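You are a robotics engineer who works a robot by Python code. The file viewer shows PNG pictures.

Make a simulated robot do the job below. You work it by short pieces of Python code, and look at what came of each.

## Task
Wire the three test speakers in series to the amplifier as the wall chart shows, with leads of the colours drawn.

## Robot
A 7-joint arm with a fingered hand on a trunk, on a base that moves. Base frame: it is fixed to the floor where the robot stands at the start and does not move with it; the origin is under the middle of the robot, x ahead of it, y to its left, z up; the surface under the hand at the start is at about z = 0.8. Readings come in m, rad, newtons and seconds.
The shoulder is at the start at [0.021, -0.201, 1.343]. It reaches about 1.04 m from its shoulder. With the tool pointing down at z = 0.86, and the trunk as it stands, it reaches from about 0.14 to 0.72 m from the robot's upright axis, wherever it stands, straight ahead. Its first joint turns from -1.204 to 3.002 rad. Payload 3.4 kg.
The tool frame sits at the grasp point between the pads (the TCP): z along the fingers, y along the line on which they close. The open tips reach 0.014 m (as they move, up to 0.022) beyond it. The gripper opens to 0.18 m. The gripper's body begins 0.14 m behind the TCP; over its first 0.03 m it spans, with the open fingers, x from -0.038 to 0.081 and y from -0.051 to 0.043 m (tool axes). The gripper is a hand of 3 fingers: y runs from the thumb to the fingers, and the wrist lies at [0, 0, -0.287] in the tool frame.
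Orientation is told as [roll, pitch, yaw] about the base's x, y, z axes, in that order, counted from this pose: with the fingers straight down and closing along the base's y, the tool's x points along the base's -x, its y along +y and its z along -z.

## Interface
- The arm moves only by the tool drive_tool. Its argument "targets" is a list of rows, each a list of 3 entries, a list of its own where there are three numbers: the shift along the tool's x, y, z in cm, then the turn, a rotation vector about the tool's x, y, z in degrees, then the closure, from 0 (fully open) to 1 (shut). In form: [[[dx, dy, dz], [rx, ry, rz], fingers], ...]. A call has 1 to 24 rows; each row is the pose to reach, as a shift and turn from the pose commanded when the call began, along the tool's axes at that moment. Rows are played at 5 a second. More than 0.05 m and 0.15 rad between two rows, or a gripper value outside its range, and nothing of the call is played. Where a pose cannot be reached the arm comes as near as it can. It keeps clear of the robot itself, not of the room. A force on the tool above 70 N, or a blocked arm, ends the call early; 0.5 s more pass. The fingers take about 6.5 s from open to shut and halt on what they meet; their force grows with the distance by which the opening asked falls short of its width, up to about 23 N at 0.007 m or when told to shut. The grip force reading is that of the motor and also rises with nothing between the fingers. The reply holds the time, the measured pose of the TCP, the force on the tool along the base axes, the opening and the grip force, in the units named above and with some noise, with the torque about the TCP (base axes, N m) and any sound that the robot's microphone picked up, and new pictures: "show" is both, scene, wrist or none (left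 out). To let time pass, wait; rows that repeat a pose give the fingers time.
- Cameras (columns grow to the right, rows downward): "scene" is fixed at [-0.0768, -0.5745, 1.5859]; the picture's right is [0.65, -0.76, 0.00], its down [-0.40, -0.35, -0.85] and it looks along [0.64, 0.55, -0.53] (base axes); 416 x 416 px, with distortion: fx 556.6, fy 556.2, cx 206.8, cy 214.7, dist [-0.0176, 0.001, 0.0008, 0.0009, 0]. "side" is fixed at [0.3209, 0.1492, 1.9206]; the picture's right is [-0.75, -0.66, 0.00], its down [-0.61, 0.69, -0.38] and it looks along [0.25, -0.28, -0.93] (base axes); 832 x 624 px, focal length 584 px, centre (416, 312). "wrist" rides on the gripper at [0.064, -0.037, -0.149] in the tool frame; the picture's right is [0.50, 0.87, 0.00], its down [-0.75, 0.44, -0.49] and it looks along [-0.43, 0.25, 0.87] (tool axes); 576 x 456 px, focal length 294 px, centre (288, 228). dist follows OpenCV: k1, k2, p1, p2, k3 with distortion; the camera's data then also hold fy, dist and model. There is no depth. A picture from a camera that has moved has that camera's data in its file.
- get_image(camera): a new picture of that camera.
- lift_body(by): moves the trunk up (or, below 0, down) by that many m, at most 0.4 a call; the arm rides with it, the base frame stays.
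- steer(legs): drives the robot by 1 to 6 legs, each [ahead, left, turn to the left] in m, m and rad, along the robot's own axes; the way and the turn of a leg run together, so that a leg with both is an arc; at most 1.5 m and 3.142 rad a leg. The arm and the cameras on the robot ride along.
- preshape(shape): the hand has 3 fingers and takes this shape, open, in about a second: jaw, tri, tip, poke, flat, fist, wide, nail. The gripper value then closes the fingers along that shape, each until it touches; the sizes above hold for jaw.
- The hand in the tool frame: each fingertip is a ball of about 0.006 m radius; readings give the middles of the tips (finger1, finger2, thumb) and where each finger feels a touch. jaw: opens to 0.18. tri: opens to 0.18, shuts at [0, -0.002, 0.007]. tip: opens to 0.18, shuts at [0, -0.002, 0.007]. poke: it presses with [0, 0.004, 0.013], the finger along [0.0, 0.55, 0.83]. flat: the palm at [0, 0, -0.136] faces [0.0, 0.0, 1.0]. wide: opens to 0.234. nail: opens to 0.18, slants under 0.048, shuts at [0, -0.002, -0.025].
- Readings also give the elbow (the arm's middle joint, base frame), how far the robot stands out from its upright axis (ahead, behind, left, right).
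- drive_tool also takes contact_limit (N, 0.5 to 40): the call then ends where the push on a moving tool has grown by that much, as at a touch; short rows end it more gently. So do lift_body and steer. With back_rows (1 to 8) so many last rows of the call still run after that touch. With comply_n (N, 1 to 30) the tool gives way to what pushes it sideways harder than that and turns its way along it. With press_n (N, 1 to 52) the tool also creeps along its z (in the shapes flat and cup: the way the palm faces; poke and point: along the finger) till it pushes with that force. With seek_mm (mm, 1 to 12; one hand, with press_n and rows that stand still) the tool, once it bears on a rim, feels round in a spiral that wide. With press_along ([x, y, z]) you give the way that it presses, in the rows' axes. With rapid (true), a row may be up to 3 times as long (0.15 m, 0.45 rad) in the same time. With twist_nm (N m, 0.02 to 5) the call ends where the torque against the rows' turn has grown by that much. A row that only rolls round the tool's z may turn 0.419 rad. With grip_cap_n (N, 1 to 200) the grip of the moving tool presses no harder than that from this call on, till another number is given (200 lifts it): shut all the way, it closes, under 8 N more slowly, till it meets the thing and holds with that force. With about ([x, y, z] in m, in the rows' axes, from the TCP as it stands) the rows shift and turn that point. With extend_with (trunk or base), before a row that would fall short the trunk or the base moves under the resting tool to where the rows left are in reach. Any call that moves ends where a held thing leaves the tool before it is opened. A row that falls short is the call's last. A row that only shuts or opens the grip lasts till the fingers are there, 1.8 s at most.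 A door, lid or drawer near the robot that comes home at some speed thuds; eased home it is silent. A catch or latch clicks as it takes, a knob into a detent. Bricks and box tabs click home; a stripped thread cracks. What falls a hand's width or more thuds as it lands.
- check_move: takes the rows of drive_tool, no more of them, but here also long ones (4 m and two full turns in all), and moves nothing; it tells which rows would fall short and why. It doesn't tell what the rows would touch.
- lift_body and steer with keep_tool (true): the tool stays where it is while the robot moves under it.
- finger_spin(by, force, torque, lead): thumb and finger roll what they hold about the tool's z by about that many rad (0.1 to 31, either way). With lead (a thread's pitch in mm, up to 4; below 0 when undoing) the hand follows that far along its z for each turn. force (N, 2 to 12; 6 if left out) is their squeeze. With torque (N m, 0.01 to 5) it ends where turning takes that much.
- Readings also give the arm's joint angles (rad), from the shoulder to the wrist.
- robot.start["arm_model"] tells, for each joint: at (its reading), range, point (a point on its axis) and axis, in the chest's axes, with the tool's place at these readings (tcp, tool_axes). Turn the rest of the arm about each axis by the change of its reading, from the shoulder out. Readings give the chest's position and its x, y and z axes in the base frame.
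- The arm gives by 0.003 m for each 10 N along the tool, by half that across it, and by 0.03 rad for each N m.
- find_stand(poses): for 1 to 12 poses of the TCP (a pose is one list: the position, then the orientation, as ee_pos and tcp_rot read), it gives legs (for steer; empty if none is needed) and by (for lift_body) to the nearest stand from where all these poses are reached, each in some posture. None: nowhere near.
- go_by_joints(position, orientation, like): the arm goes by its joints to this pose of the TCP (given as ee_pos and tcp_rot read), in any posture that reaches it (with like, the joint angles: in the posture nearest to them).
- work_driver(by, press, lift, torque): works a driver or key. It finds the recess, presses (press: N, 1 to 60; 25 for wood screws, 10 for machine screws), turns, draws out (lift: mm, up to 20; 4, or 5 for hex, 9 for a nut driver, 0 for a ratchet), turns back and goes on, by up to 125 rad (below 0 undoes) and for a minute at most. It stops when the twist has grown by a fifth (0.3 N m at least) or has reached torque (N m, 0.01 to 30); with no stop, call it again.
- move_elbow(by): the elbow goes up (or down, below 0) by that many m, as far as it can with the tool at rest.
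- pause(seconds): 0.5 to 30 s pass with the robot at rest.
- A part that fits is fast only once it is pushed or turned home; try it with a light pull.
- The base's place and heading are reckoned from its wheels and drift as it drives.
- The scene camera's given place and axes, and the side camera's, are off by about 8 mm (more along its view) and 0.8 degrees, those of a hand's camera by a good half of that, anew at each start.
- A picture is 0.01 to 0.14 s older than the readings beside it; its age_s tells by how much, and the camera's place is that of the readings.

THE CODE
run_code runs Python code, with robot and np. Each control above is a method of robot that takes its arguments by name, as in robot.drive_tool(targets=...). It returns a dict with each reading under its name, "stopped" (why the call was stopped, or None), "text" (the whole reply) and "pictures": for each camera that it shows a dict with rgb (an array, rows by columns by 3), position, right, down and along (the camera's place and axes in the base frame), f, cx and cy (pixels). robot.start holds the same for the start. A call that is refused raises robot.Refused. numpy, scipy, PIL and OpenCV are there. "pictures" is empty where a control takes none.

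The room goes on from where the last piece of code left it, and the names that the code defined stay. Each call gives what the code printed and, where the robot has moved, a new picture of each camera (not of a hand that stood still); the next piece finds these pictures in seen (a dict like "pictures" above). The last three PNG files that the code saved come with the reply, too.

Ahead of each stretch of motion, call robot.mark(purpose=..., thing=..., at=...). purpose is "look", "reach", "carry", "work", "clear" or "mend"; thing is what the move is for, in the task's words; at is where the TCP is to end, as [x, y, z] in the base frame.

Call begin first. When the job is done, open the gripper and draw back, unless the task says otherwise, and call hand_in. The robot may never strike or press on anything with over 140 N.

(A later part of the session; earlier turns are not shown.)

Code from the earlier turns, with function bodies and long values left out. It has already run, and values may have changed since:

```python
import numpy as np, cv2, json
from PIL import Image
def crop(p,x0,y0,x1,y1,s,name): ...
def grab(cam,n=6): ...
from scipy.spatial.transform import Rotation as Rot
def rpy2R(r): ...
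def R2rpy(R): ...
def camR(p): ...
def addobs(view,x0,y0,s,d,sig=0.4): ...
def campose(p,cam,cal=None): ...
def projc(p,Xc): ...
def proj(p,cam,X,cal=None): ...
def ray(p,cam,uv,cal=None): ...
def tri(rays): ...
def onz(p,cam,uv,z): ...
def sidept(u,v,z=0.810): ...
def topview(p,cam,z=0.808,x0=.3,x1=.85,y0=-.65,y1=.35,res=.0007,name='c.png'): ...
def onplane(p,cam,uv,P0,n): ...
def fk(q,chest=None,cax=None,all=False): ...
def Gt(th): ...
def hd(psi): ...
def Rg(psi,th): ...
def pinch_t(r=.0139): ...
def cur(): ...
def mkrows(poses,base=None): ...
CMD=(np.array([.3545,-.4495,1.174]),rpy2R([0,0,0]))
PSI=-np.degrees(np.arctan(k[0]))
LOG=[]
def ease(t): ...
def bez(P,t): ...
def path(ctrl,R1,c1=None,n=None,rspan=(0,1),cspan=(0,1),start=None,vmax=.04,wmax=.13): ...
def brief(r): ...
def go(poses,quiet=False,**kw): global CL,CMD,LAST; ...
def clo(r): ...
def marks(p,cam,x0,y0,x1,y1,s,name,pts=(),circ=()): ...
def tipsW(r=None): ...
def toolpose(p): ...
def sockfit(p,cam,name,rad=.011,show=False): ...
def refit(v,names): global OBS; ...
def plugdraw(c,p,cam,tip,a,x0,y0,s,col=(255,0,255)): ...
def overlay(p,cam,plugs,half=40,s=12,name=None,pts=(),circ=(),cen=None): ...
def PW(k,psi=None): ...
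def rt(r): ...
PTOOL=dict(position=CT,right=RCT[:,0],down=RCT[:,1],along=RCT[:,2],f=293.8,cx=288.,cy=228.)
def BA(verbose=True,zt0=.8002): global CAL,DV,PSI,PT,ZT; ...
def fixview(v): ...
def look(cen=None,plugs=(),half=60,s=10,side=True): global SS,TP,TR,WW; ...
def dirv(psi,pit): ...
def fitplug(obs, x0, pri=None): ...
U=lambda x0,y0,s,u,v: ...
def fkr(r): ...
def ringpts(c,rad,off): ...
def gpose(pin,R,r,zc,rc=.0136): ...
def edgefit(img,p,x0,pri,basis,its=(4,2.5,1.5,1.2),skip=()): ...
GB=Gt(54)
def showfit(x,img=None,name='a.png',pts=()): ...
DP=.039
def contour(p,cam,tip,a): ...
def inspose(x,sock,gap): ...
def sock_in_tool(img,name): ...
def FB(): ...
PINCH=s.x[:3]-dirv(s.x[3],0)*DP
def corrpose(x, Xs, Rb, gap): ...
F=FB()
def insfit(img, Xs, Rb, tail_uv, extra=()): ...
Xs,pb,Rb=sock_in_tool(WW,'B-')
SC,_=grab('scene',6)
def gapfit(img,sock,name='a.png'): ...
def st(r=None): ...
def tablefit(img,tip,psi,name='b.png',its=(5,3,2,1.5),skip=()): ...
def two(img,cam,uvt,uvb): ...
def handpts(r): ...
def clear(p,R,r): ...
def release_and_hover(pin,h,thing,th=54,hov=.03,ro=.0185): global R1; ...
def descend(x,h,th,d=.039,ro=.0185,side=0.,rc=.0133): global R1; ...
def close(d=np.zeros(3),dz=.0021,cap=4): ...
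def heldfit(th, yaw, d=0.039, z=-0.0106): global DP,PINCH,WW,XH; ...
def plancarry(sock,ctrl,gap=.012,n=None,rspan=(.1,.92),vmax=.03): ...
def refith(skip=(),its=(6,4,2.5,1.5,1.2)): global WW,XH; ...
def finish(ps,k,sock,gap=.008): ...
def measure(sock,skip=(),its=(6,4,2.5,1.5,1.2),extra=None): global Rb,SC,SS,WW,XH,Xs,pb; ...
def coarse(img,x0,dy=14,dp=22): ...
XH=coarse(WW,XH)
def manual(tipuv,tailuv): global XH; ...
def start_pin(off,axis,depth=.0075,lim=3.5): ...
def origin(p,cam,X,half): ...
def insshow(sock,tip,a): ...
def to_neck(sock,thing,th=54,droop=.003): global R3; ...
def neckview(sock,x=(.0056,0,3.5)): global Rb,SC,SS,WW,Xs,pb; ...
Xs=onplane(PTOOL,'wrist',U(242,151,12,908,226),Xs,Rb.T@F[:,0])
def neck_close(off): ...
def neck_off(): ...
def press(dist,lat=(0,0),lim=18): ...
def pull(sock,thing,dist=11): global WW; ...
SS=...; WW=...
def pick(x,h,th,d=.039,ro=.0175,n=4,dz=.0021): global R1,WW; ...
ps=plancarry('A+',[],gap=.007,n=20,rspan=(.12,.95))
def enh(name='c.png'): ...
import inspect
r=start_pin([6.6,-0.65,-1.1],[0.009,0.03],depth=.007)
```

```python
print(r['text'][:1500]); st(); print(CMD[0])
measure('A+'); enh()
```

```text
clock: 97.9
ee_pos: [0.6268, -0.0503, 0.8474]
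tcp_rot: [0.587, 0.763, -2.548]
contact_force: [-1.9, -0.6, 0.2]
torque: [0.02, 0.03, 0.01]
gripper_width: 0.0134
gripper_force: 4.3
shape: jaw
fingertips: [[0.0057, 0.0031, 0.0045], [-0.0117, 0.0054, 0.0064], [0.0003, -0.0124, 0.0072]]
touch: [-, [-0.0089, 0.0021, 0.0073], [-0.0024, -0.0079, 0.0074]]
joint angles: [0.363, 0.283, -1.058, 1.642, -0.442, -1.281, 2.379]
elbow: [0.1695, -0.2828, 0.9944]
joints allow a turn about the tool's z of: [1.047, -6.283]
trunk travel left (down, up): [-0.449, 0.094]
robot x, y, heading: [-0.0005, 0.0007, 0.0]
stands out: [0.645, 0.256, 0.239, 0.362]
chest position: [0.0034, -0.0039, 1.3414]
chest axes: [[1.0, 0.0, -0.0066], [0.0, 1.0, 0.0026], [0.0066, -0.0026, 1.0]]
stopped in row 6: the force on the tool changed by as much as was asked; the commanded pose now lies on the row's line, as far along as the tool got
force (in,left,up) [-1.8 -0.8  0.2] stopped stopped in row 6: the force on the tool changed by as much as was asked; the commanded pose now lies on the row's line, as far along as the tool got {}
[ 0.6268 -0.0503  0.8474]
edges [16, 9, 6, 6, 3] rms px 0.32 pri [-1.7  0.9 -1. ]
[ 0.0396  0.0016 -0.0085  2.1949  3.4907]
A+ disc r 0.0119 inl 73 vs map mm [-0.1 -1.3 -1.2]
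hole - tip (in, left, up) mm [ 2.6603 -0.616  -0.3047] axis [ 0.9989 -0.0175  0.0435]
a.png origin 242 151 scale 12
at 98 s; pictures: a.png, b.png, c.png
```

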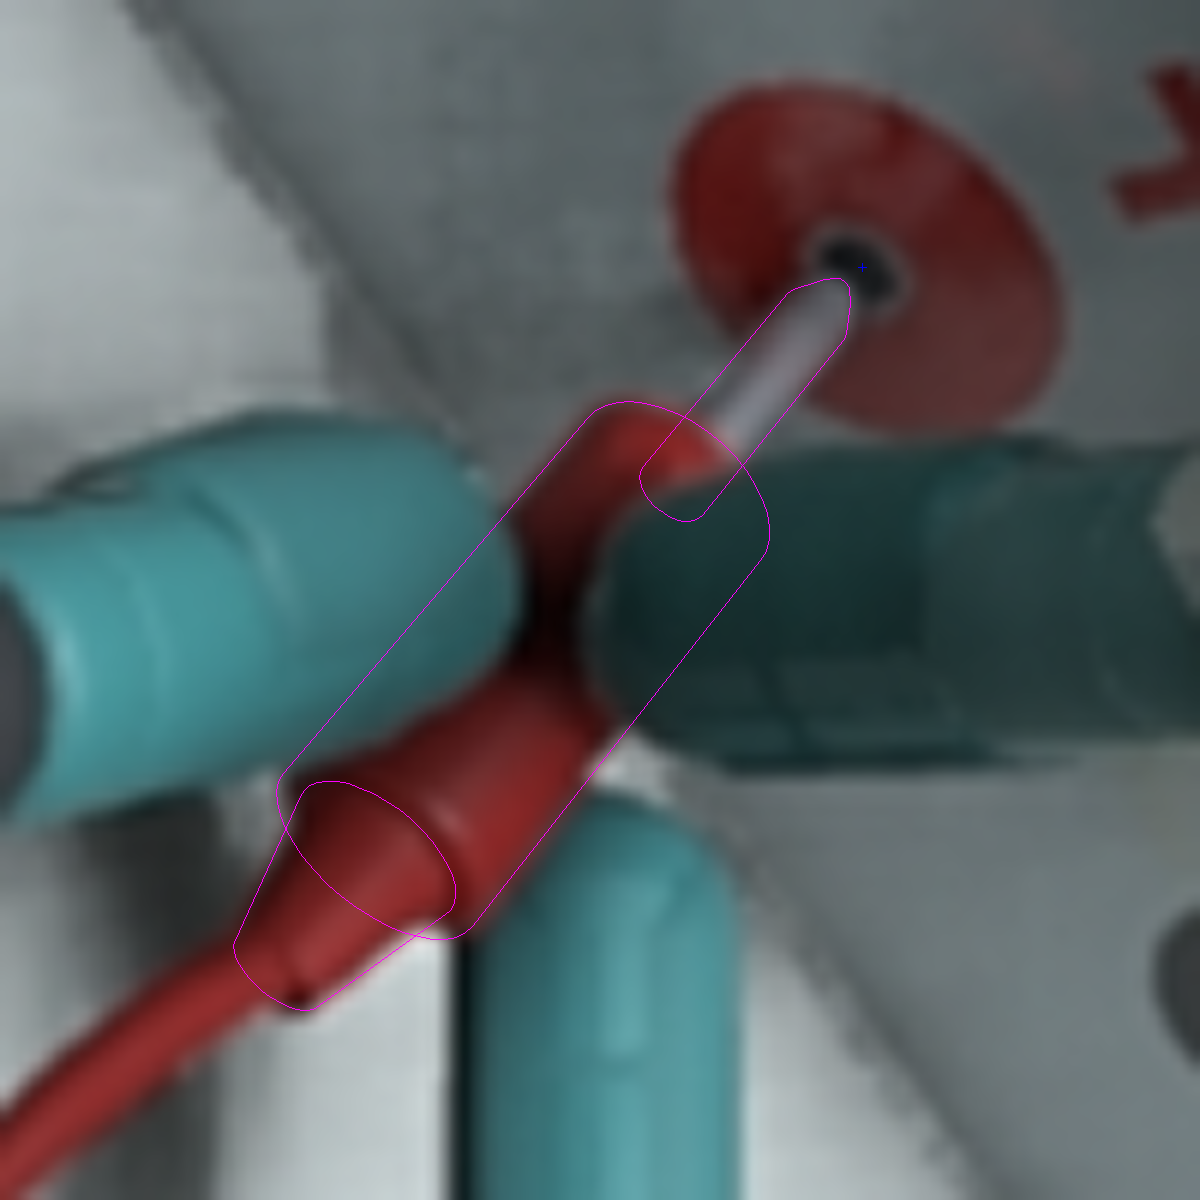

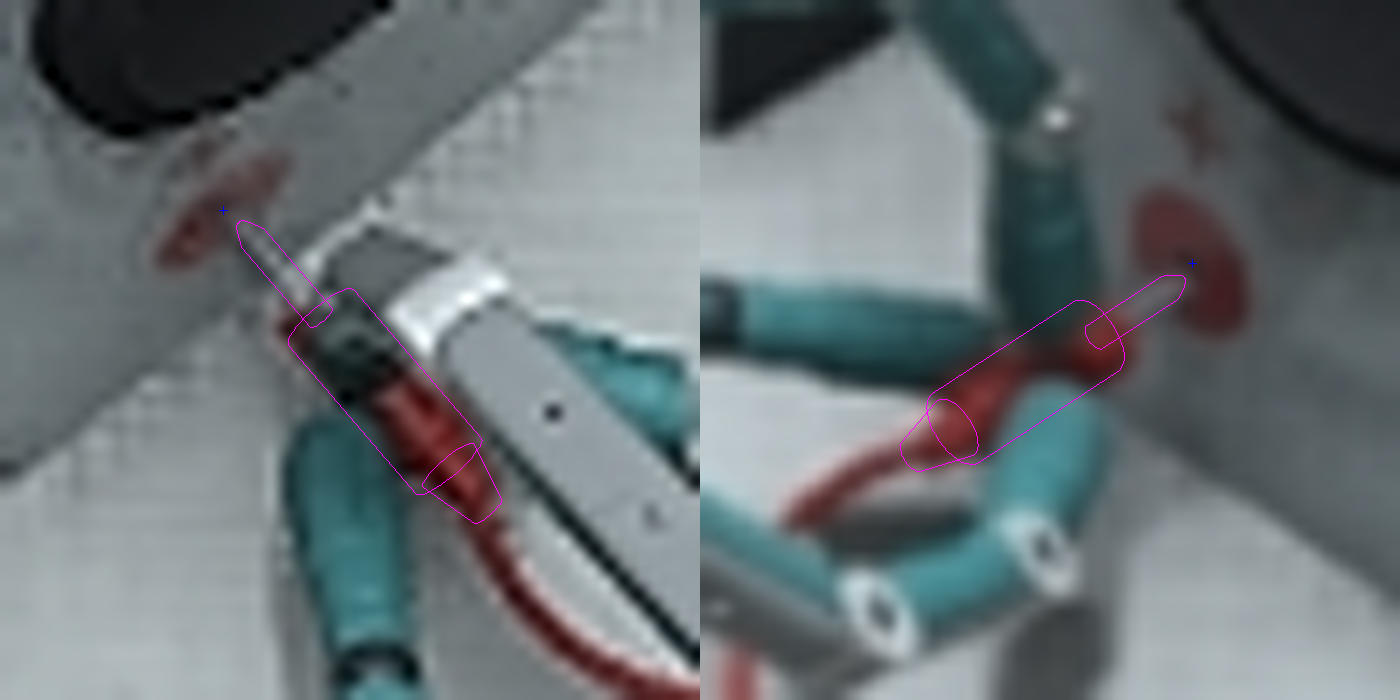

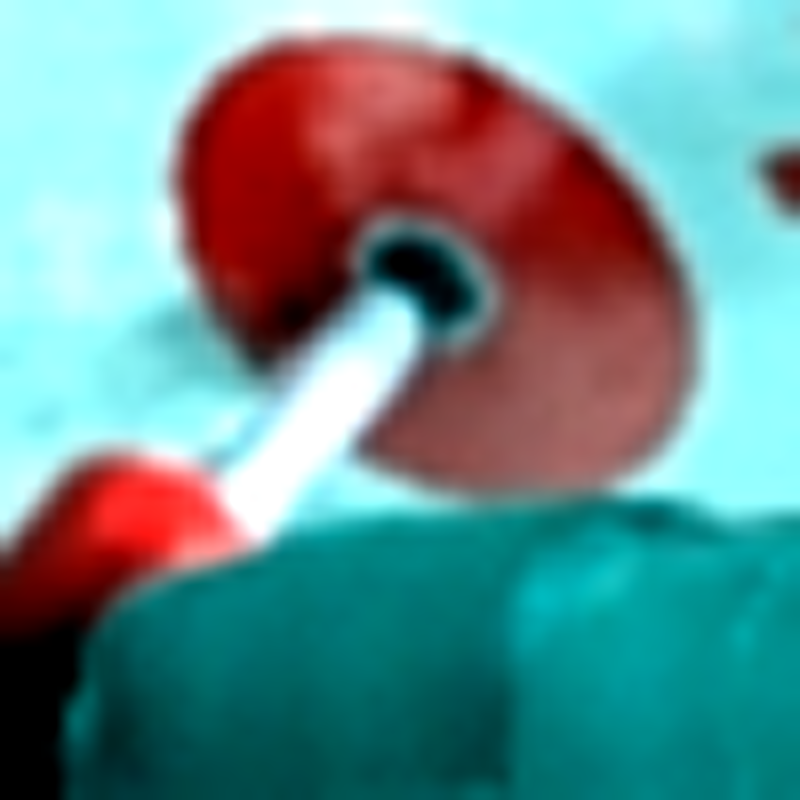

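```python
nT=Rb.T@hd(PSI); P0=Rb.T@(PT['A+']-pb)
tipuv=proj(PTOOL,'wrist',GB@XH[:3]); print((tipuv-[242,151])*12)
Xt=onplane(PTOOL,'wrist',tipuv,P0,nT); Xh=onplane(PTOOL,'wrist',U(242,151,12,856,272),P0,nT)
print('hole-tip on face',FB().T@Rb@(Xh-Xt)*1000,'mark',FB().T@Rb@(Xs-Xt)*1000)
tc,_=campose(PTOOL,'wrist'); print('ray',FB().T@Rb@(Xt-tc)/np.linalg.norm(Xt-tc),np.linalg.norm(Xt-tc))
print('PINCH',PINCH,'DP',DP)
x2=edgefit(WW,PTOOL,XH,lambda t,a:np.r_[(t-a*DP-PINCH)/np.array([.002,.001,.0006]),((GB@t-P0)@nT)/.0001],GB,its=(2,1.5,1.2))
print(x2,'hole-tip',FB().T@Rb@(Xh-GB@x2[:3])*1000,'axis',FB().T@Rb@GB@dirv(*x2[3:]))
showfit(x2,pts=[Xh])
pl=[(pb+Rb@GB@x2[:3],Rb@GB@dirv(*x2[3:]))]
Image.fromarray(np.hstack([overlay(SS,'side',pl,half=25,s=14,pts=[PT['A+']]),overlay(SC,'scene',pl,half=25,s=14,pts=[PT['A+']])])).save('b.png')
```

```text
[839.753 286.925]
hole-tip on face [-0.      0.6655  1.6516] mark [-0.      0.8137  2.2388]
ray [ 0.6738 -0.3621 -0.6442] 0.20214878450517756
PINCH [ 0.0018 -0.0007 -0.0106] DP 0.039621991143846395
edges [15, 10, 6, 1, 3] rms px 0.55 pri [ 0.5  0.3 -1.5 -0.4]
[ 0.0423  0.0004 -0.011   1.2013  0.62  ] hole-tip [0.0351 0.5144 1.6337] axis [ 0.9994 -0.0349 -0.0066]
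a.png origin 242 151 scale 12
at 98 s; pictures: a.png, b.png
```

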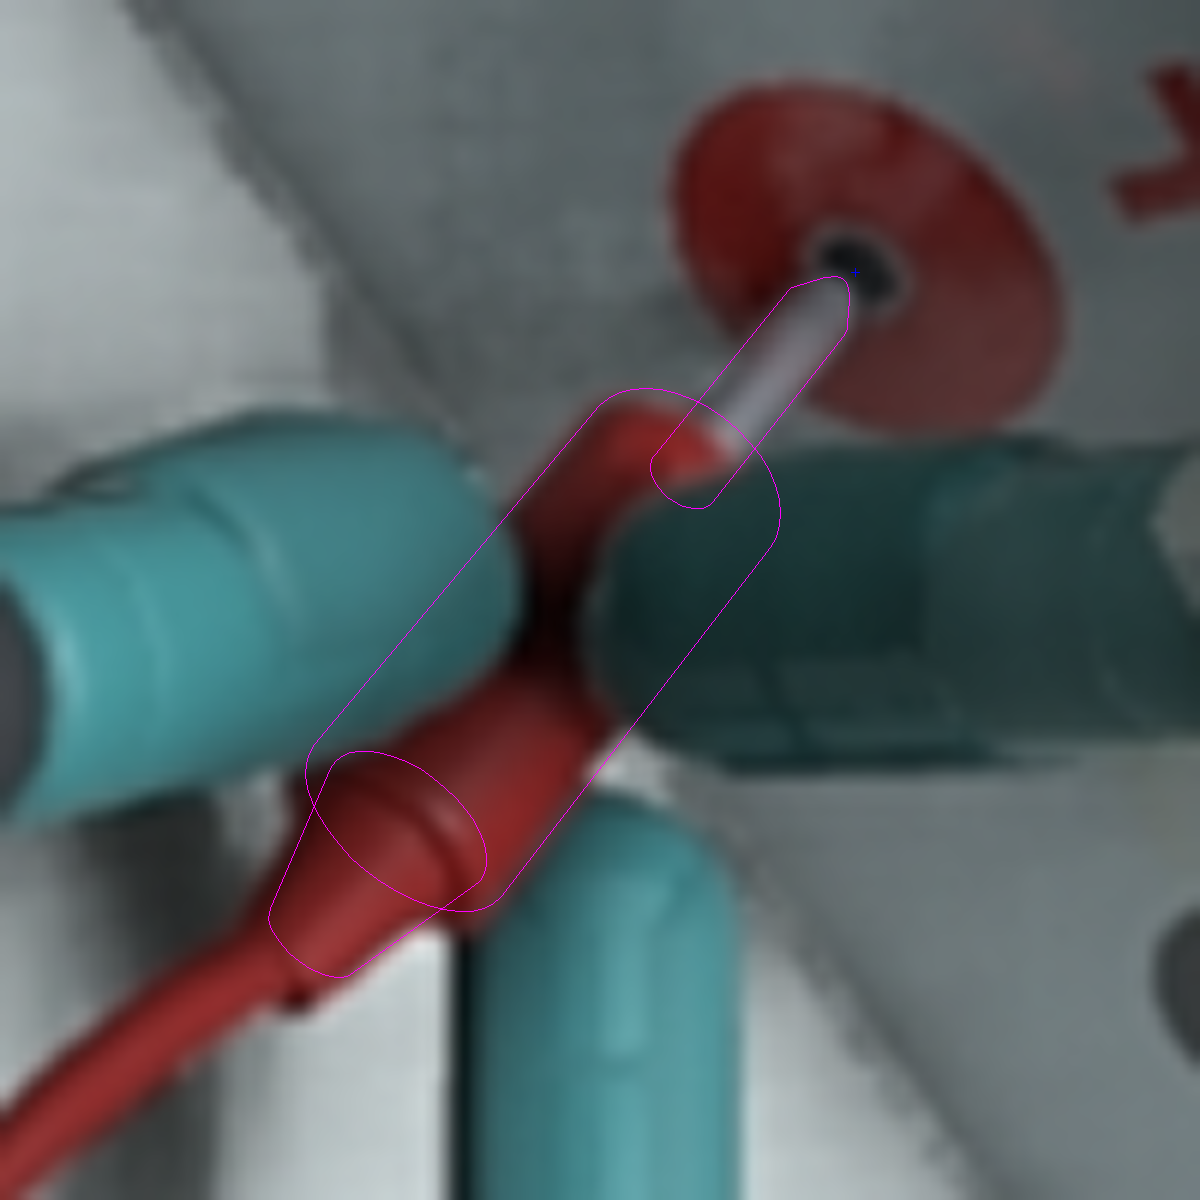

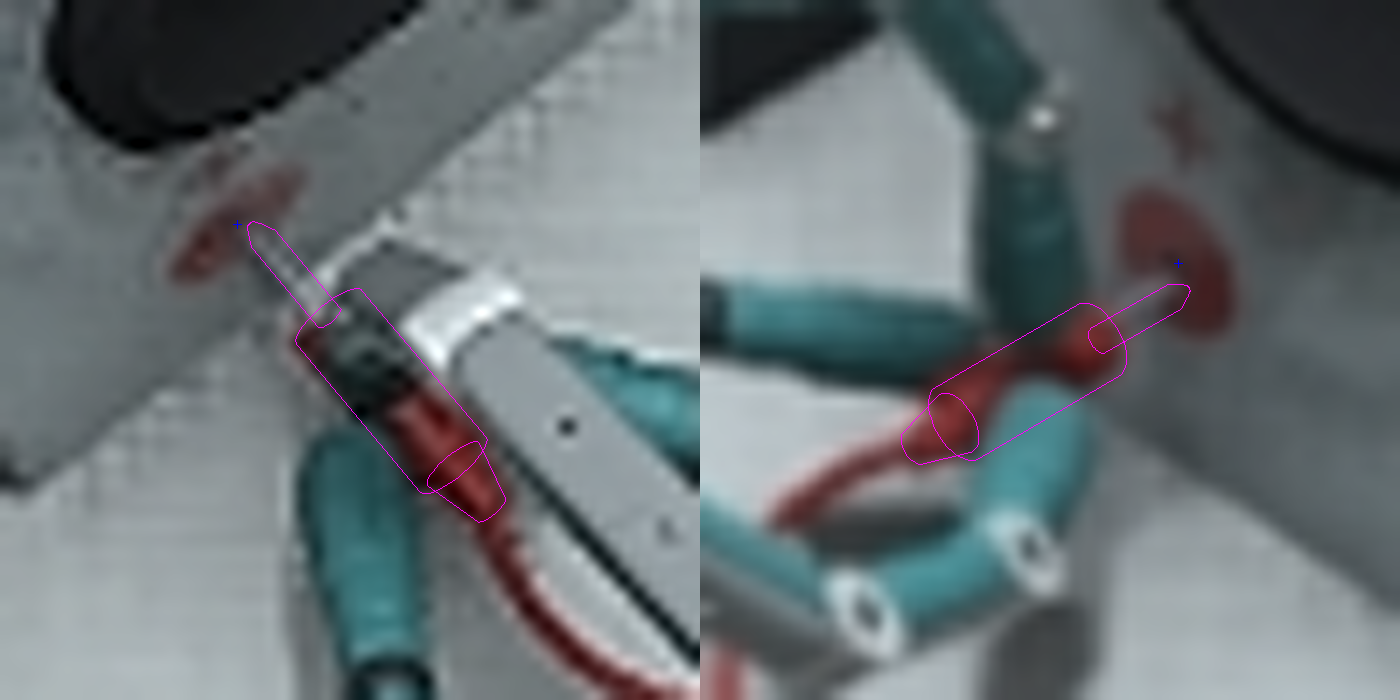

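```python
for q in LOG[-3:]: print(q['clock'],q['ee_pos'],q['tcp_rot'],F.T@np.array(q['contact_force']),q['fingertips'],q['touch'])
print(F.T@(np.array(LOG[-1]['ee_pos'])-np.array(LOG[-2]['ee_pos']))*1000)
tp,tR=toolpose(WW); print('cam-based',F.T@(tp-np.array(LOG[-2]['ee_pos']))*1000, np.degrees(Rot.from_matrix(tR@CMD[1].T).as_rotvec()))
for i,q in enumerate(LOG):
    if q['stopped'] or q.get('heard'): print(i,q['clock'],(F.T@(np.array(q['ee_pos'])-PT['B-'])*1000).round(1),(F.T@np.array(q['contact_force'])).round(1),q['stopped'] and q['stopped'][:20],q.get('heard'))
```

```text
91.7 [0.5201, -0.0055, 0.8159] [0.585, 0.761, -1.226] [ 0.3794 -0.6603  2.2   ] [[0.0057, 0.0031, 0.0045], [-0.009, 0.0069, 0.0066], [-0.0001, -0.0119, 0.0056]] [None, [-0.007, 0.0028, 0.0071], [-0.0015, -0.0072, 0.0068]]
96.2 [0.6226, -0.0477, 0.8492] [0.589, 0.764, -2.55] [-0.0877 -0.111  -0.6   ] [[0.0057, 0.0031, 0.0045], [-0.0107, 0.0069, 0.0069], [0.0003, -0.0124, 0.0072]] [None, [-0.0088, 0.0025, 0.0069], [-0.0026, -0.008, 0.0072]]
97.9 [0.6268, -0.0503, 0.8474] [0.587, 0.763, -2.548] [-1.8173 -0.817   0.2   ] [[0.0057, 0.0031, 0.0045], [-0.0117, 0.0054, 0.0064], [0.0003, -0.0124, 0.0072]] [None, [-0.0089, 0.0021, 0.0073], [-0.0024, -0.0079, 0.0074]]
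[ 4.474  -2.0937 -1.8   ]
cam-based [ 7.3953 -2.1652 -3.3654] [-0.0704 -0.0002 -0.364 ]
15 38.4 [-32.6   1.7   9.1] [-15.1   0.    2.9] None snap
22 51.5 [-76.6  96.9   9.2] [-0.6  0.5  0.3] stopped in row 5: th None
32 80.1 [ -32.1 -122.3    7.1] [-13.5   0.2   2.8] None snap
39 97.9 [-42.7 239.8   8.6] [-1.8 -0.8  0.2] stopped in row 6: th None
at 98 s; pictures: none, as the robot has not moved
```

```python
A=[];B=[]
for i in range(6):
    rr=robot.get_image(camera='wrist'); A.append(toolpose(rr['pictures']['wrist'])[0]); B.append(rr.get('ee_pos'))
print(np.array(A),B, rr.keys())
```

```text
[[ 0.6297 -0.0507  0.8458]
 [ 0.6297 -0.0507  0.8458]
 [ 0.6297 -0.0507  0.8458]
 [ 0.6297 -0.0507  0.8458]
 [ 0.6297 -0.0507  0.8458]
 [ 0.6297 -0.0507  0.8458]] [None, None, None, None, None, None] dict_keys(['stopped', 'text', 'taken', 'pictures'])
at 98 s; pictures: none, as the robot has not moved
```

```python
tp,tR=toolpose(WW)
# the tip is on the face: use that and the disc to fix where the hand really is
gap=((P0-GB@XH[:3])@nT); pbn=pb+F[:,0]*gap
Xs2=onplane(PTOOL,'wrist',proj(PTOOL,'wrist',Xs),Rb.T@(PT['A+']-pbn),nT); pbn=PT['A+']-Rb@Xs2
print('hand moved',F.T@(pbn-np.array(LOG[-2]['ee_pos']))*1000)
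CMD=(pbn,CMD[1]); p0=CMD[0].copy(); R=CMD[1]
robot.mark(purpose='mend',thing='red lead plug, aim its pin anew at speaker A +',at=(p0+F@np.array([-.0022,.0002,.0017])).tolist())
r=go([(p0+F@np.array(d)/1000,R,1) for d in [(-1.3,0,0),(-2.2,.1,.8),(-2.2,.2,1.7)]]); st(); print(r['fingertips'])
measure('A+'); enh()
```

```text
hand moved [ 7.8646 -2.2464 -3.4589]
{'stopped': None, 'clock': 98.8, 'ee_pos': [0.6269, -0.0501, 0.8478], 'tcp_rot': [0.589, 0.764, -2.548], 'contact_force': [0.4, -0.6, 0.1], 'torque': [0.01, 0.03, 0.02], 'gripper_width': 0.0134, 'gripper_force': 3.7, 'fingertips': [[0.0057, 0.0031, 0.0045], [-0.01, 0.0056, 0.0066], [0.0003, -0.0124, 0.0072]], 'touch': [None, [-0.0094, 0.0019, 0.0071], [-0.0032, -0.0077, 0.0066]], 'joint angles': [0.36, 0.284, -1.058, 1.653, -0.445, -1.288, 2.375], 'elbow': [0.168, -0.2806, 0.9923], "joints allow a turn about the tool's z of": [1.047, -6.283], 'robot x, y, heading': [-0.0005, 0.0007, 0.0]}
meas-cmd mm [-1.088   0.2916  0.3589] deg [-0.1014 -0.0871 -0.2293]
force (in,left,up) [ 0.5 -0.5  0.1] stopped None {}
[[0.0057, 0.0031, 0.0045], [-0.01, 0.0056, 0.0066], [0.0003, -0.0124, 0.0072]]
edges [13, 9, 6, 6, 3] rms px 0.32 pri [-1.1  0.6 -0.8]
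[ 0.0401  0.0027 -0.0083  4.158   3.6815]
A+ disc r 0.01194 inl 85 vs map mm [ 0.   0.1 -0.1]
hole - tip (in, left, up) mm [ 2.082  -0.3941  0.0358] axis [0.9987 0.0183 0.0474]
a.png origin 242 151 scale 12
at 99 s; pictures: scene, wrist, side, a.png, b.png, c.png
```

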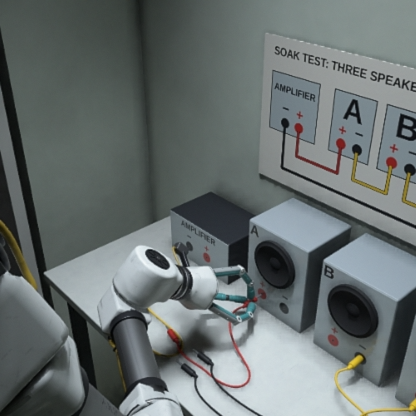

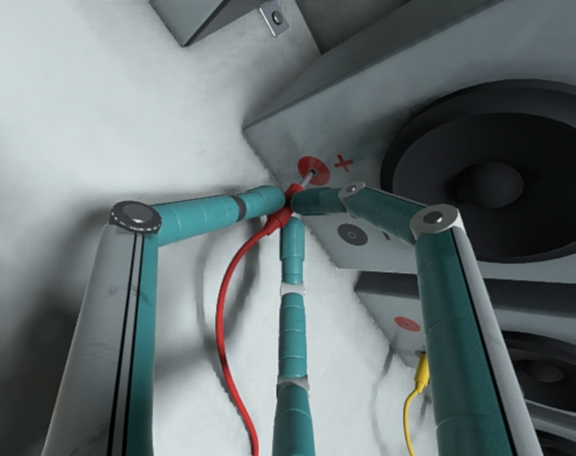

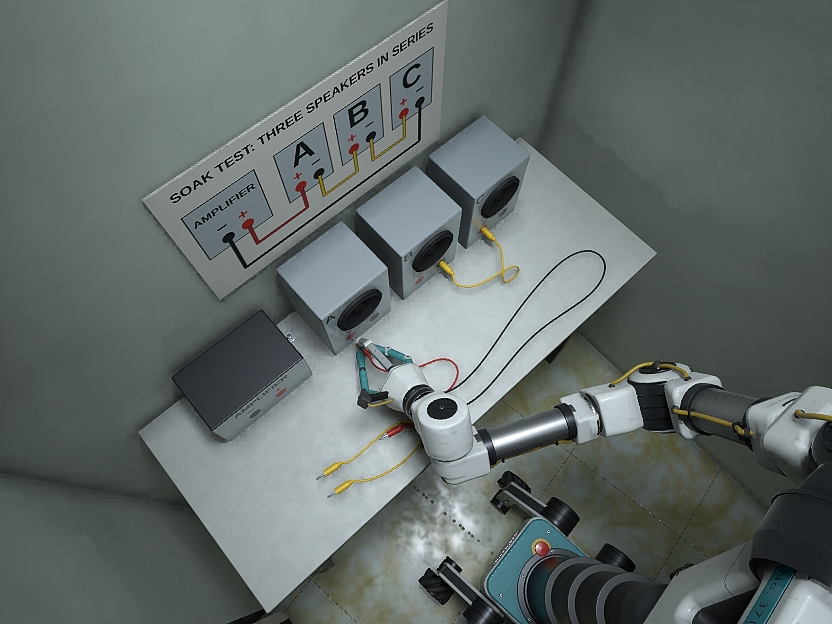

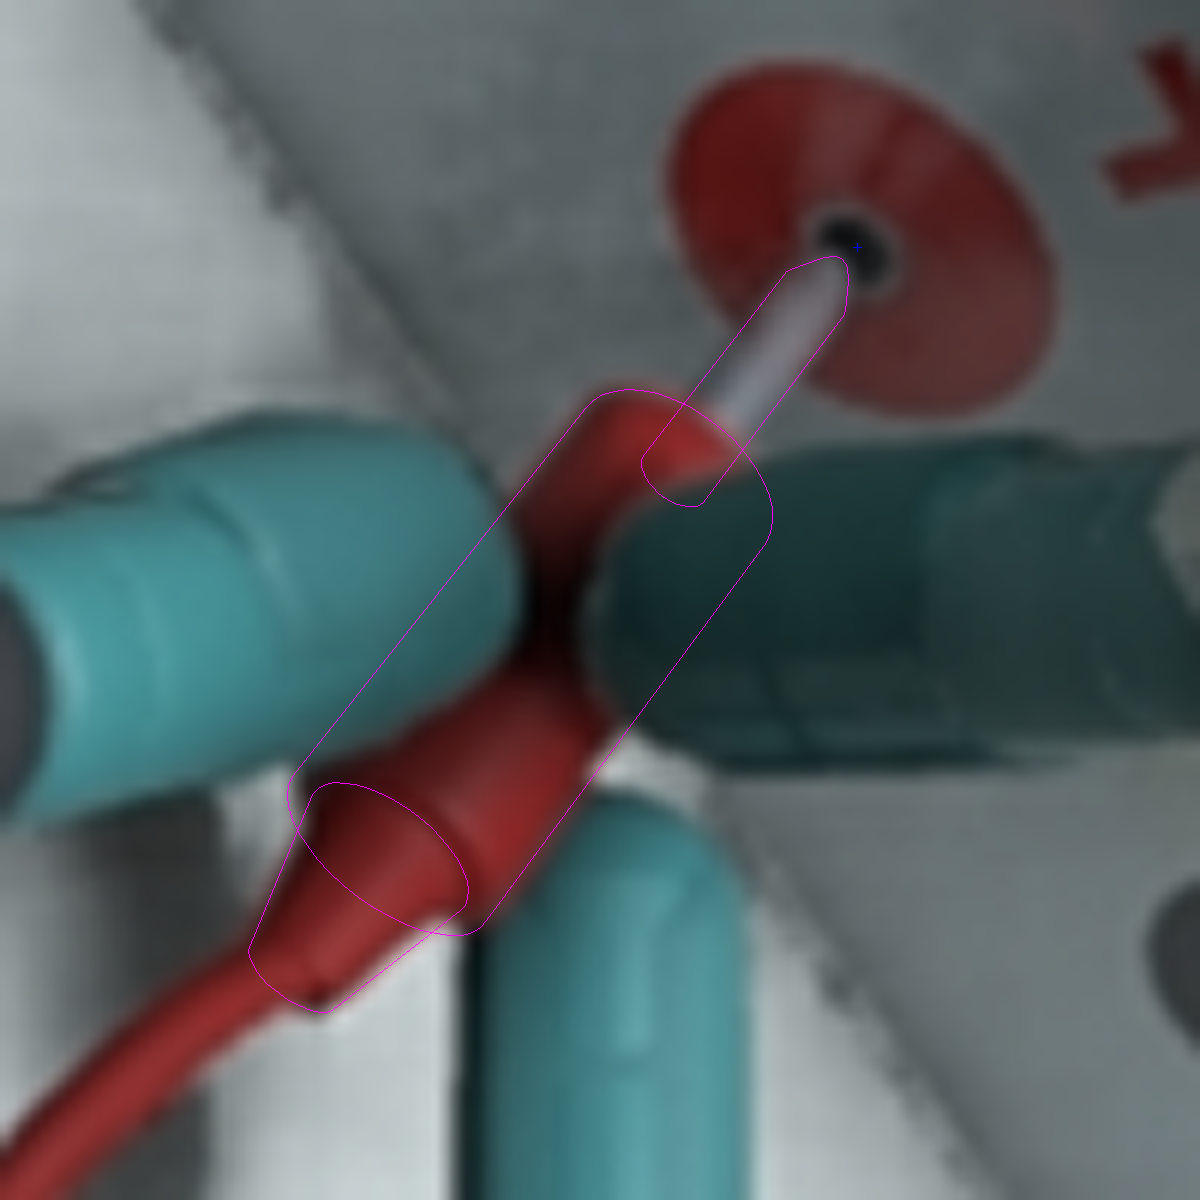

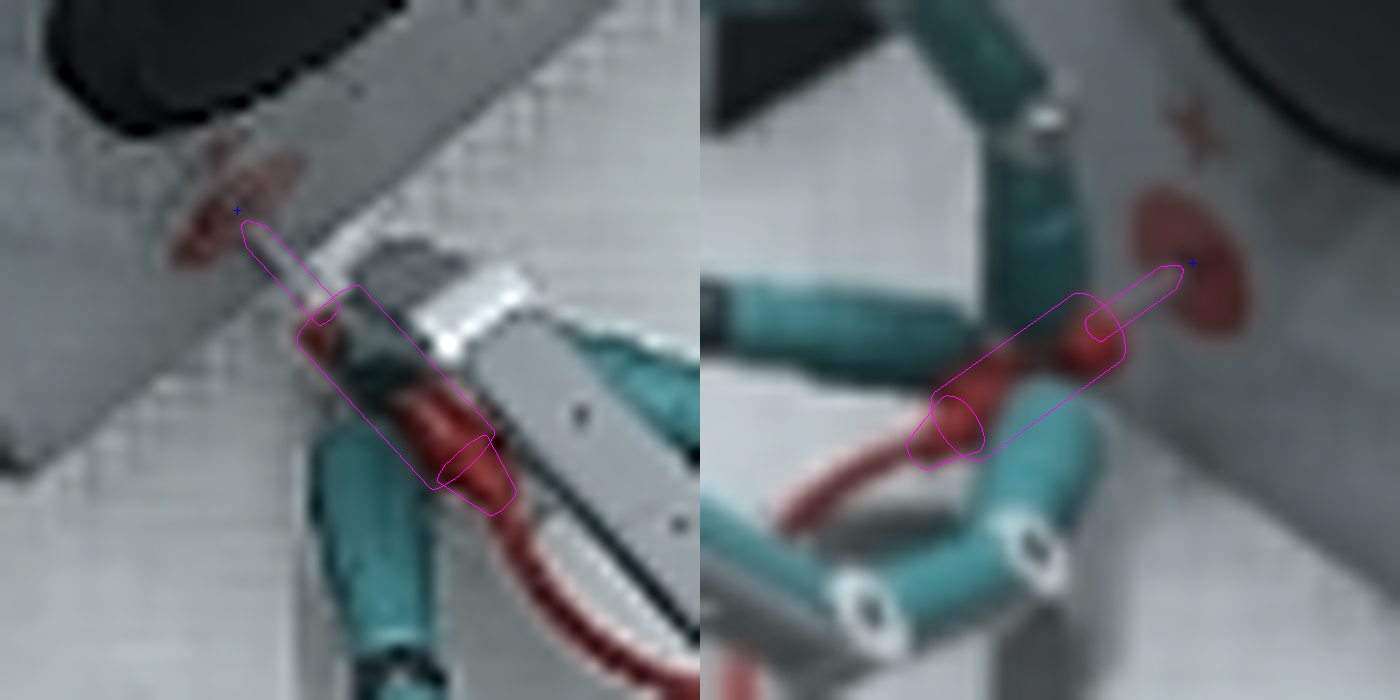

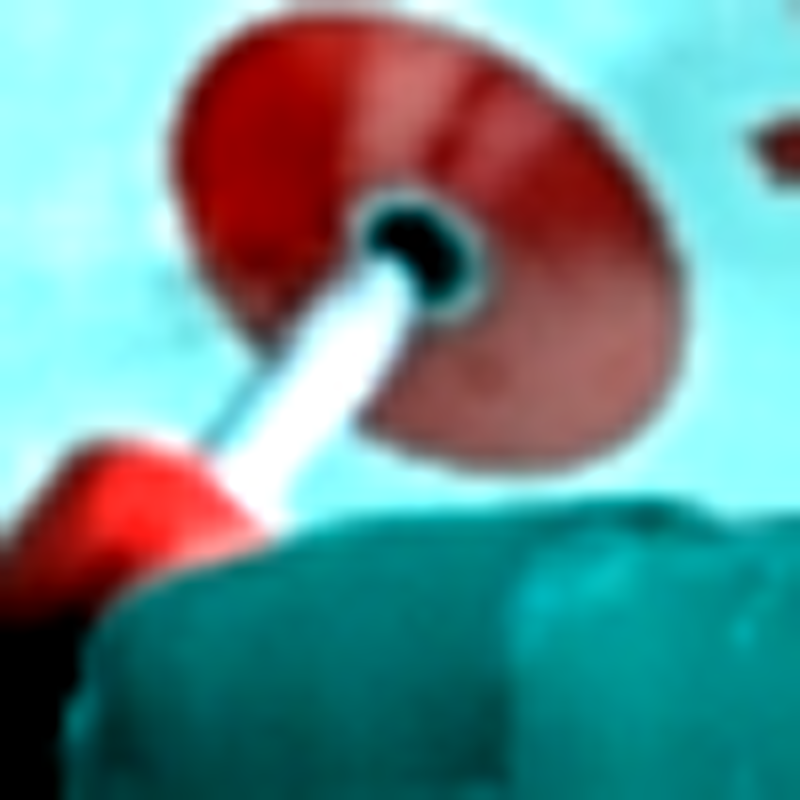

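```python
p0=CMD[0].copy(); R=CMD[1]
ds=[(.3,0,.45),(1.2,0,.65),(2.4,0,.75),(3.7,.1,.9),(5.2,.2,1.2),(6.8,.3,1.45),(8.4,.3,1.55)]
robot.mark(purpose='work',thing='red lead plug into speaker A + socket',at=(p0+F@np.array(ds[-1])/1000).tolist())
r=go([(p0+F@np.array(d)/1000,R,1) for d in ds],contact_limit=3.5,quiet=True); st(); print(r['fingertips'],r['touch'])
measure('A+',skip=(4,)); enh()
```

```text
force (in,left,up) [-2.4  0.3 -0.5] stopped None {}
[[0.0057, 0.0031, 0.0045], [-0.01, 0.0056, 0.0066], [0.0003, -0.0124, 0.0072]] [None, [-0.0088, 0.0015, 0.0069], [-0.0029, -0.0082, 0.0074]]
edges [19, 9, 6, 5, 0] rms px 0.4 pri [-1.2  0.8 -0.5]
[ 0.0401  0.0018 -0.0099  2.6202  1.2785]
A+ disc r 0.01197 inl 57 vs map mm [ 0.   0.2 -0.6]
hole - tip (in, left, up) mm [-5.4376 -0.0423 -0.5821] axis [ 1.     -0.0089  0.0041]
a.png origin 242 151 scale 12
at 101 s; pictures: scene, wrist, side, a.png, b.png, c.png
```

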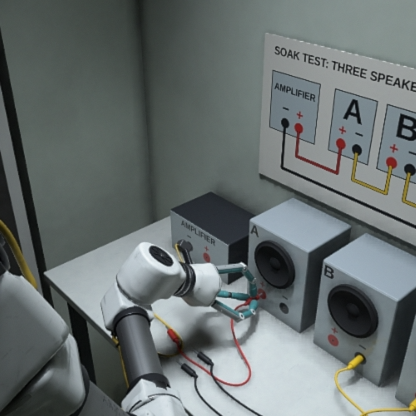

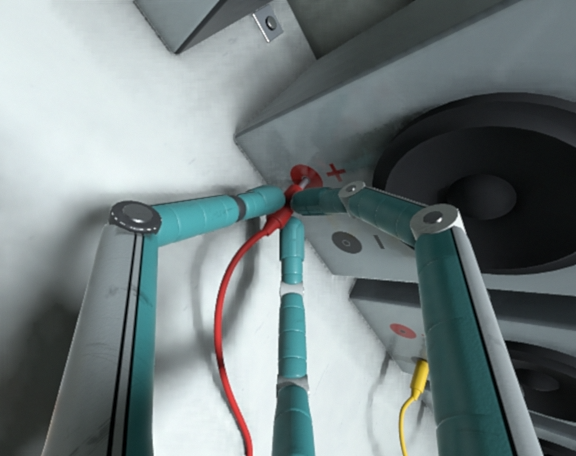

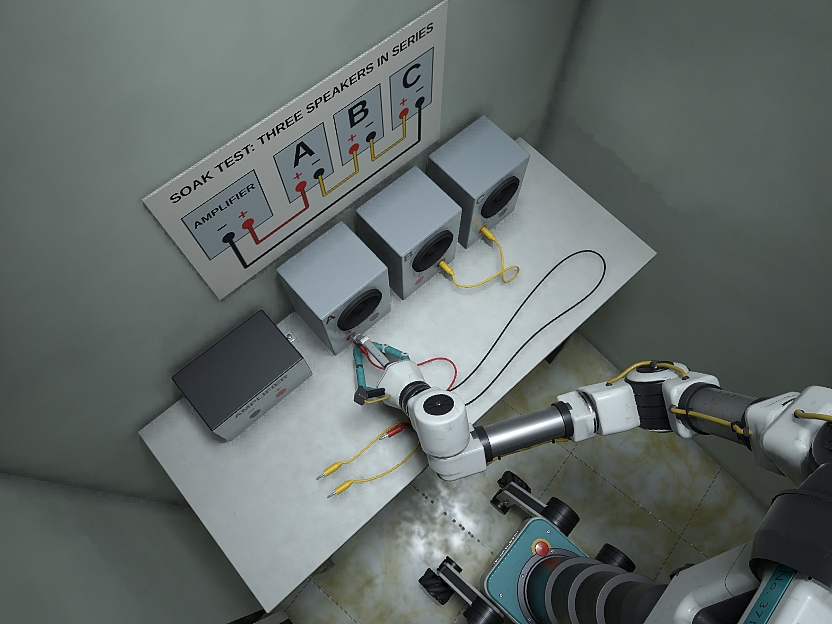

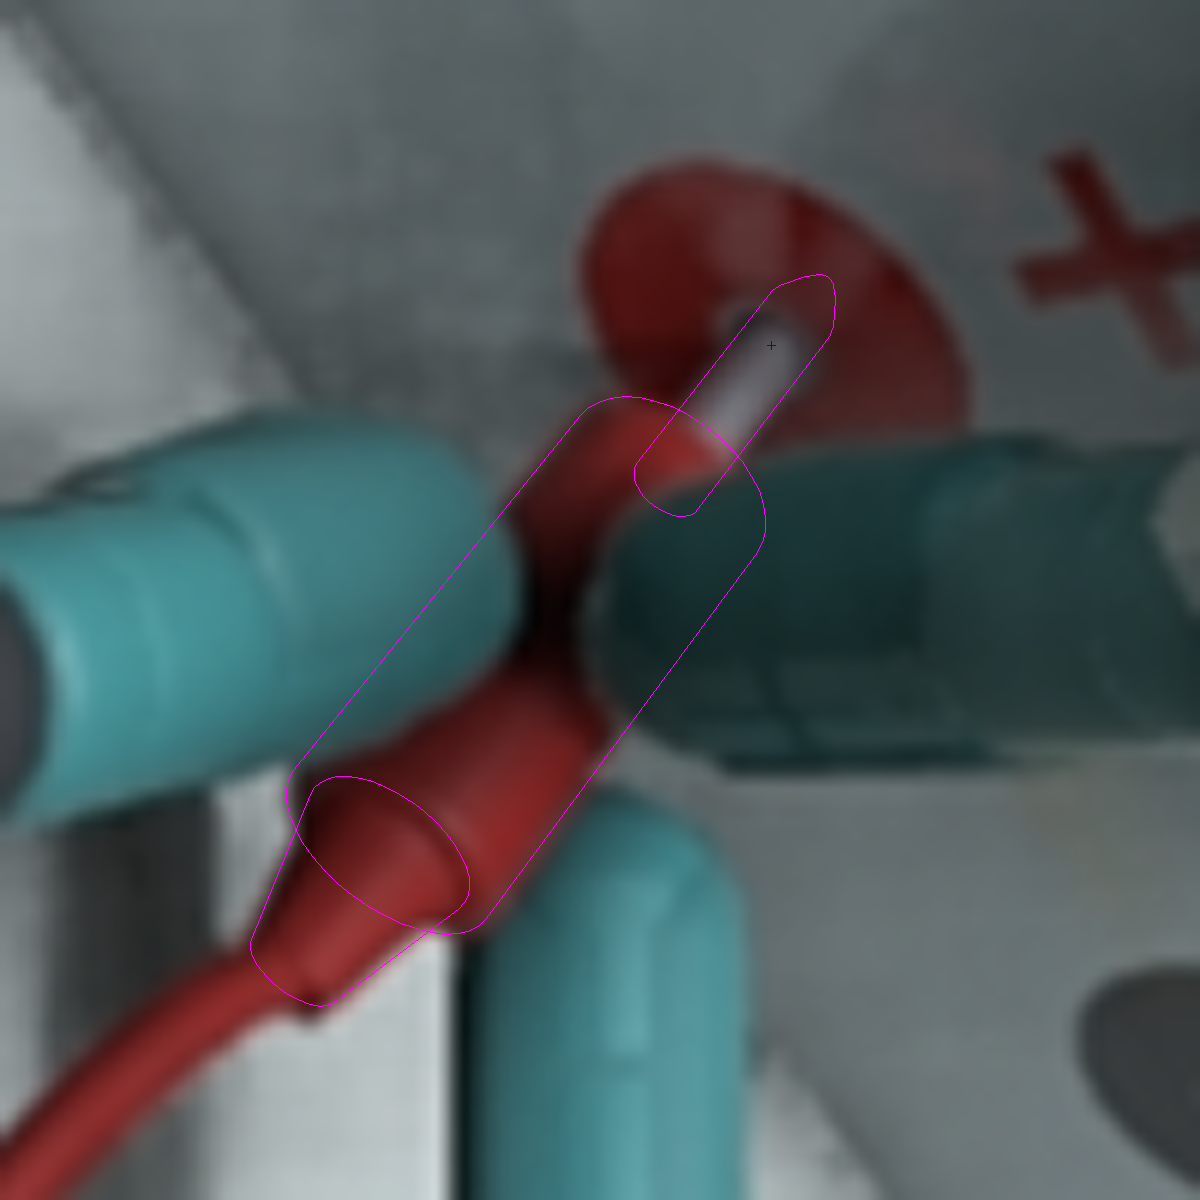

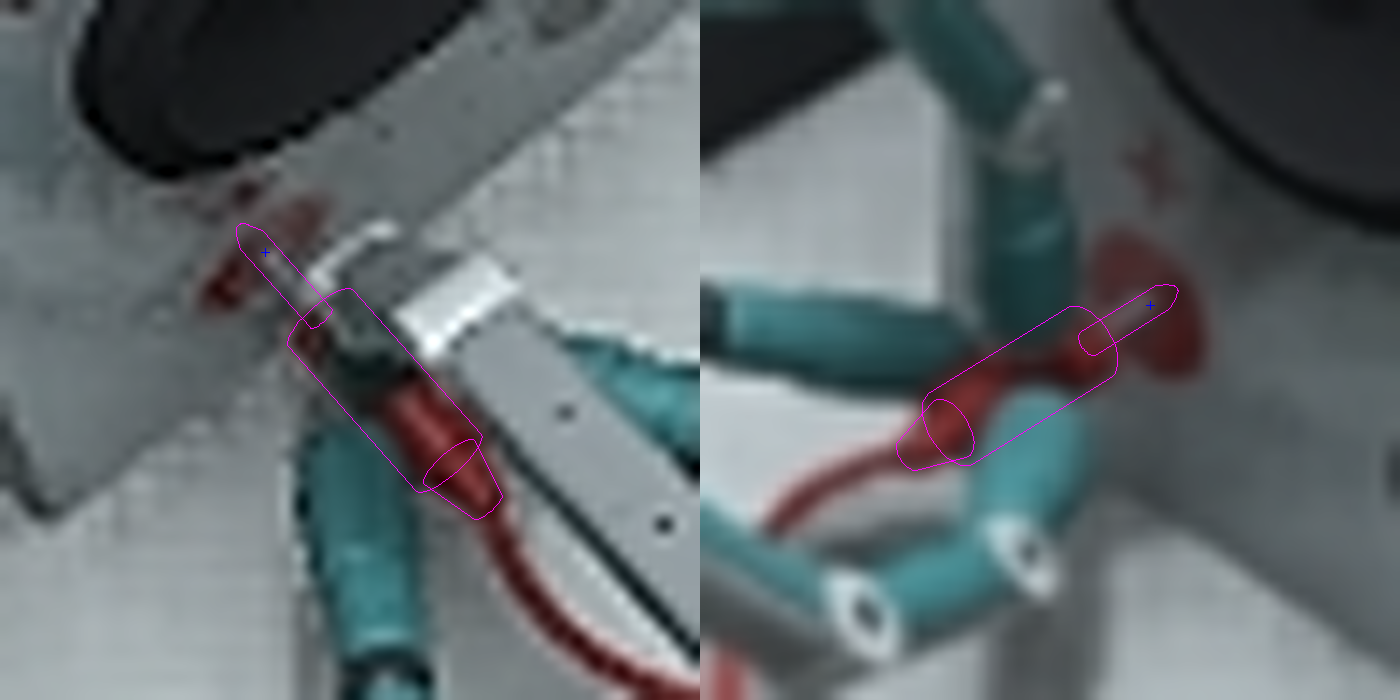

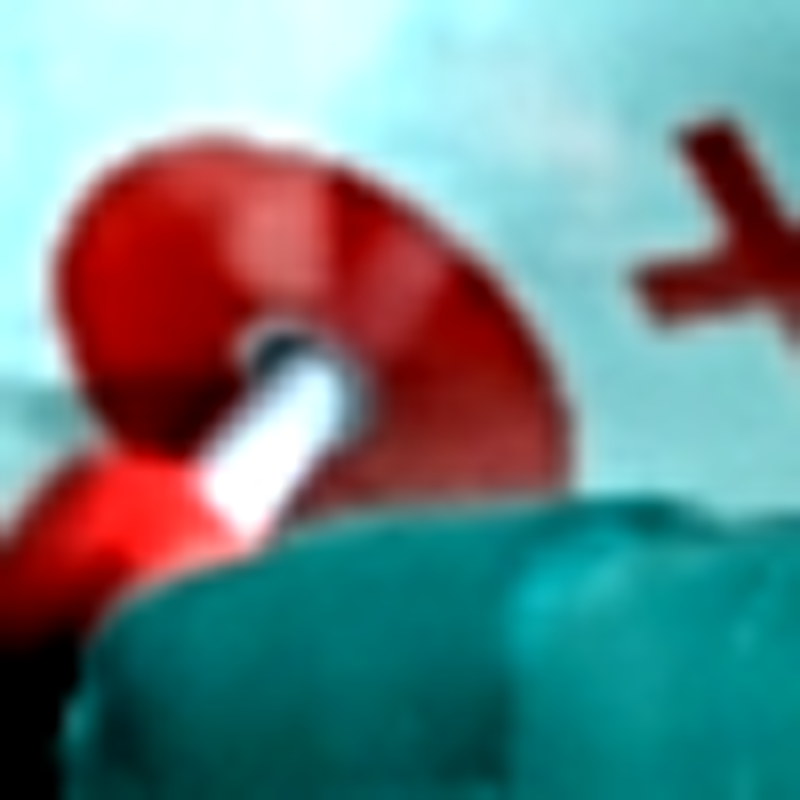

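```python
p0=CMD[0].copy(); R=CMD[1]
r=go([(p0+F@np.array([1.5,0,0])/1000,R,1)],quiet=True,show='none'); st(); print(r['fingertips'])
measure('A+',skip=(4,))
d=(FB().T@Rb@(Xs-GB@XH[:3]))[0]
if d<-.005:
    r=to_neck('A+','red lead plug in speaker A +',th=55)
```

```text
force (in,left,up) [-3.8 -0.5 -0.6] stopped None {}
[[0.0057, 0.0031, 0.0045], [-0.0116, 0.0061, 0.0077], [0.0003, -0.0124, 0.0072]]
edges [15, 9, 6, 5, 0] rms px 0.38 pri [-2.   0.9 -0.7]
[ 0.0393  0.0025 -0.0092  3.5225  2.4053]
A+ disc r 0.01193 inl 55 vs map mm [ 0.1  0.5 -0.2]
hole - tip (in, left, up) mm [-6.0117 -0.4256 -1.3253] axis [0.9997 0.0063 0.0237]
a.png origin 242 151 scale 12
{'stopped': None, 'clock': 103.5, 'ee_pos': [0.6231, -0.0479, 0.8463], 'tcp_rot': [0.621, 0.786, -2.5], 'contact_force': [0.4, -0.1, 0.3], 'torque': [0.0, 0.03, 0.01], 'gripper_width': 0.0219, 'gripper_force': 0.0, 'fingertips': [[0.0136, 0.0081, 0.007], [-0.0136, 0.008, 0.007], [0.0007, -0.0159, 0.0073]], 'joint angles': [0.335, 0.298, -1.065, 1.648, -0.497, -1.243, 2.395], 'elbow': [0.1567, -0.287, 0.9932], "joints allow a turn about the tool's z of": [1.047, -6.283], 'robot x, y, heading': [-0.0005, 0.0007, 0.0]}
meas-cmd mm [-0.4202  1.761   2.5092] deg [-0.1197  0.1006  0.2179]
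A+ disc r 0.01195 inl 58 vs map mm [ 0.   0.1 -0.1]
tips on plug [[-36.4, 0.3, 16.7], [-51.5, -12.7, -1.7], [-50.1, 15.1, -1.7]]
a.png origin 242 151 scale 12
b origins (334, 320) (228, 274)
at 103 s; pictures: scene, wrist, side, a.png, b.png
```

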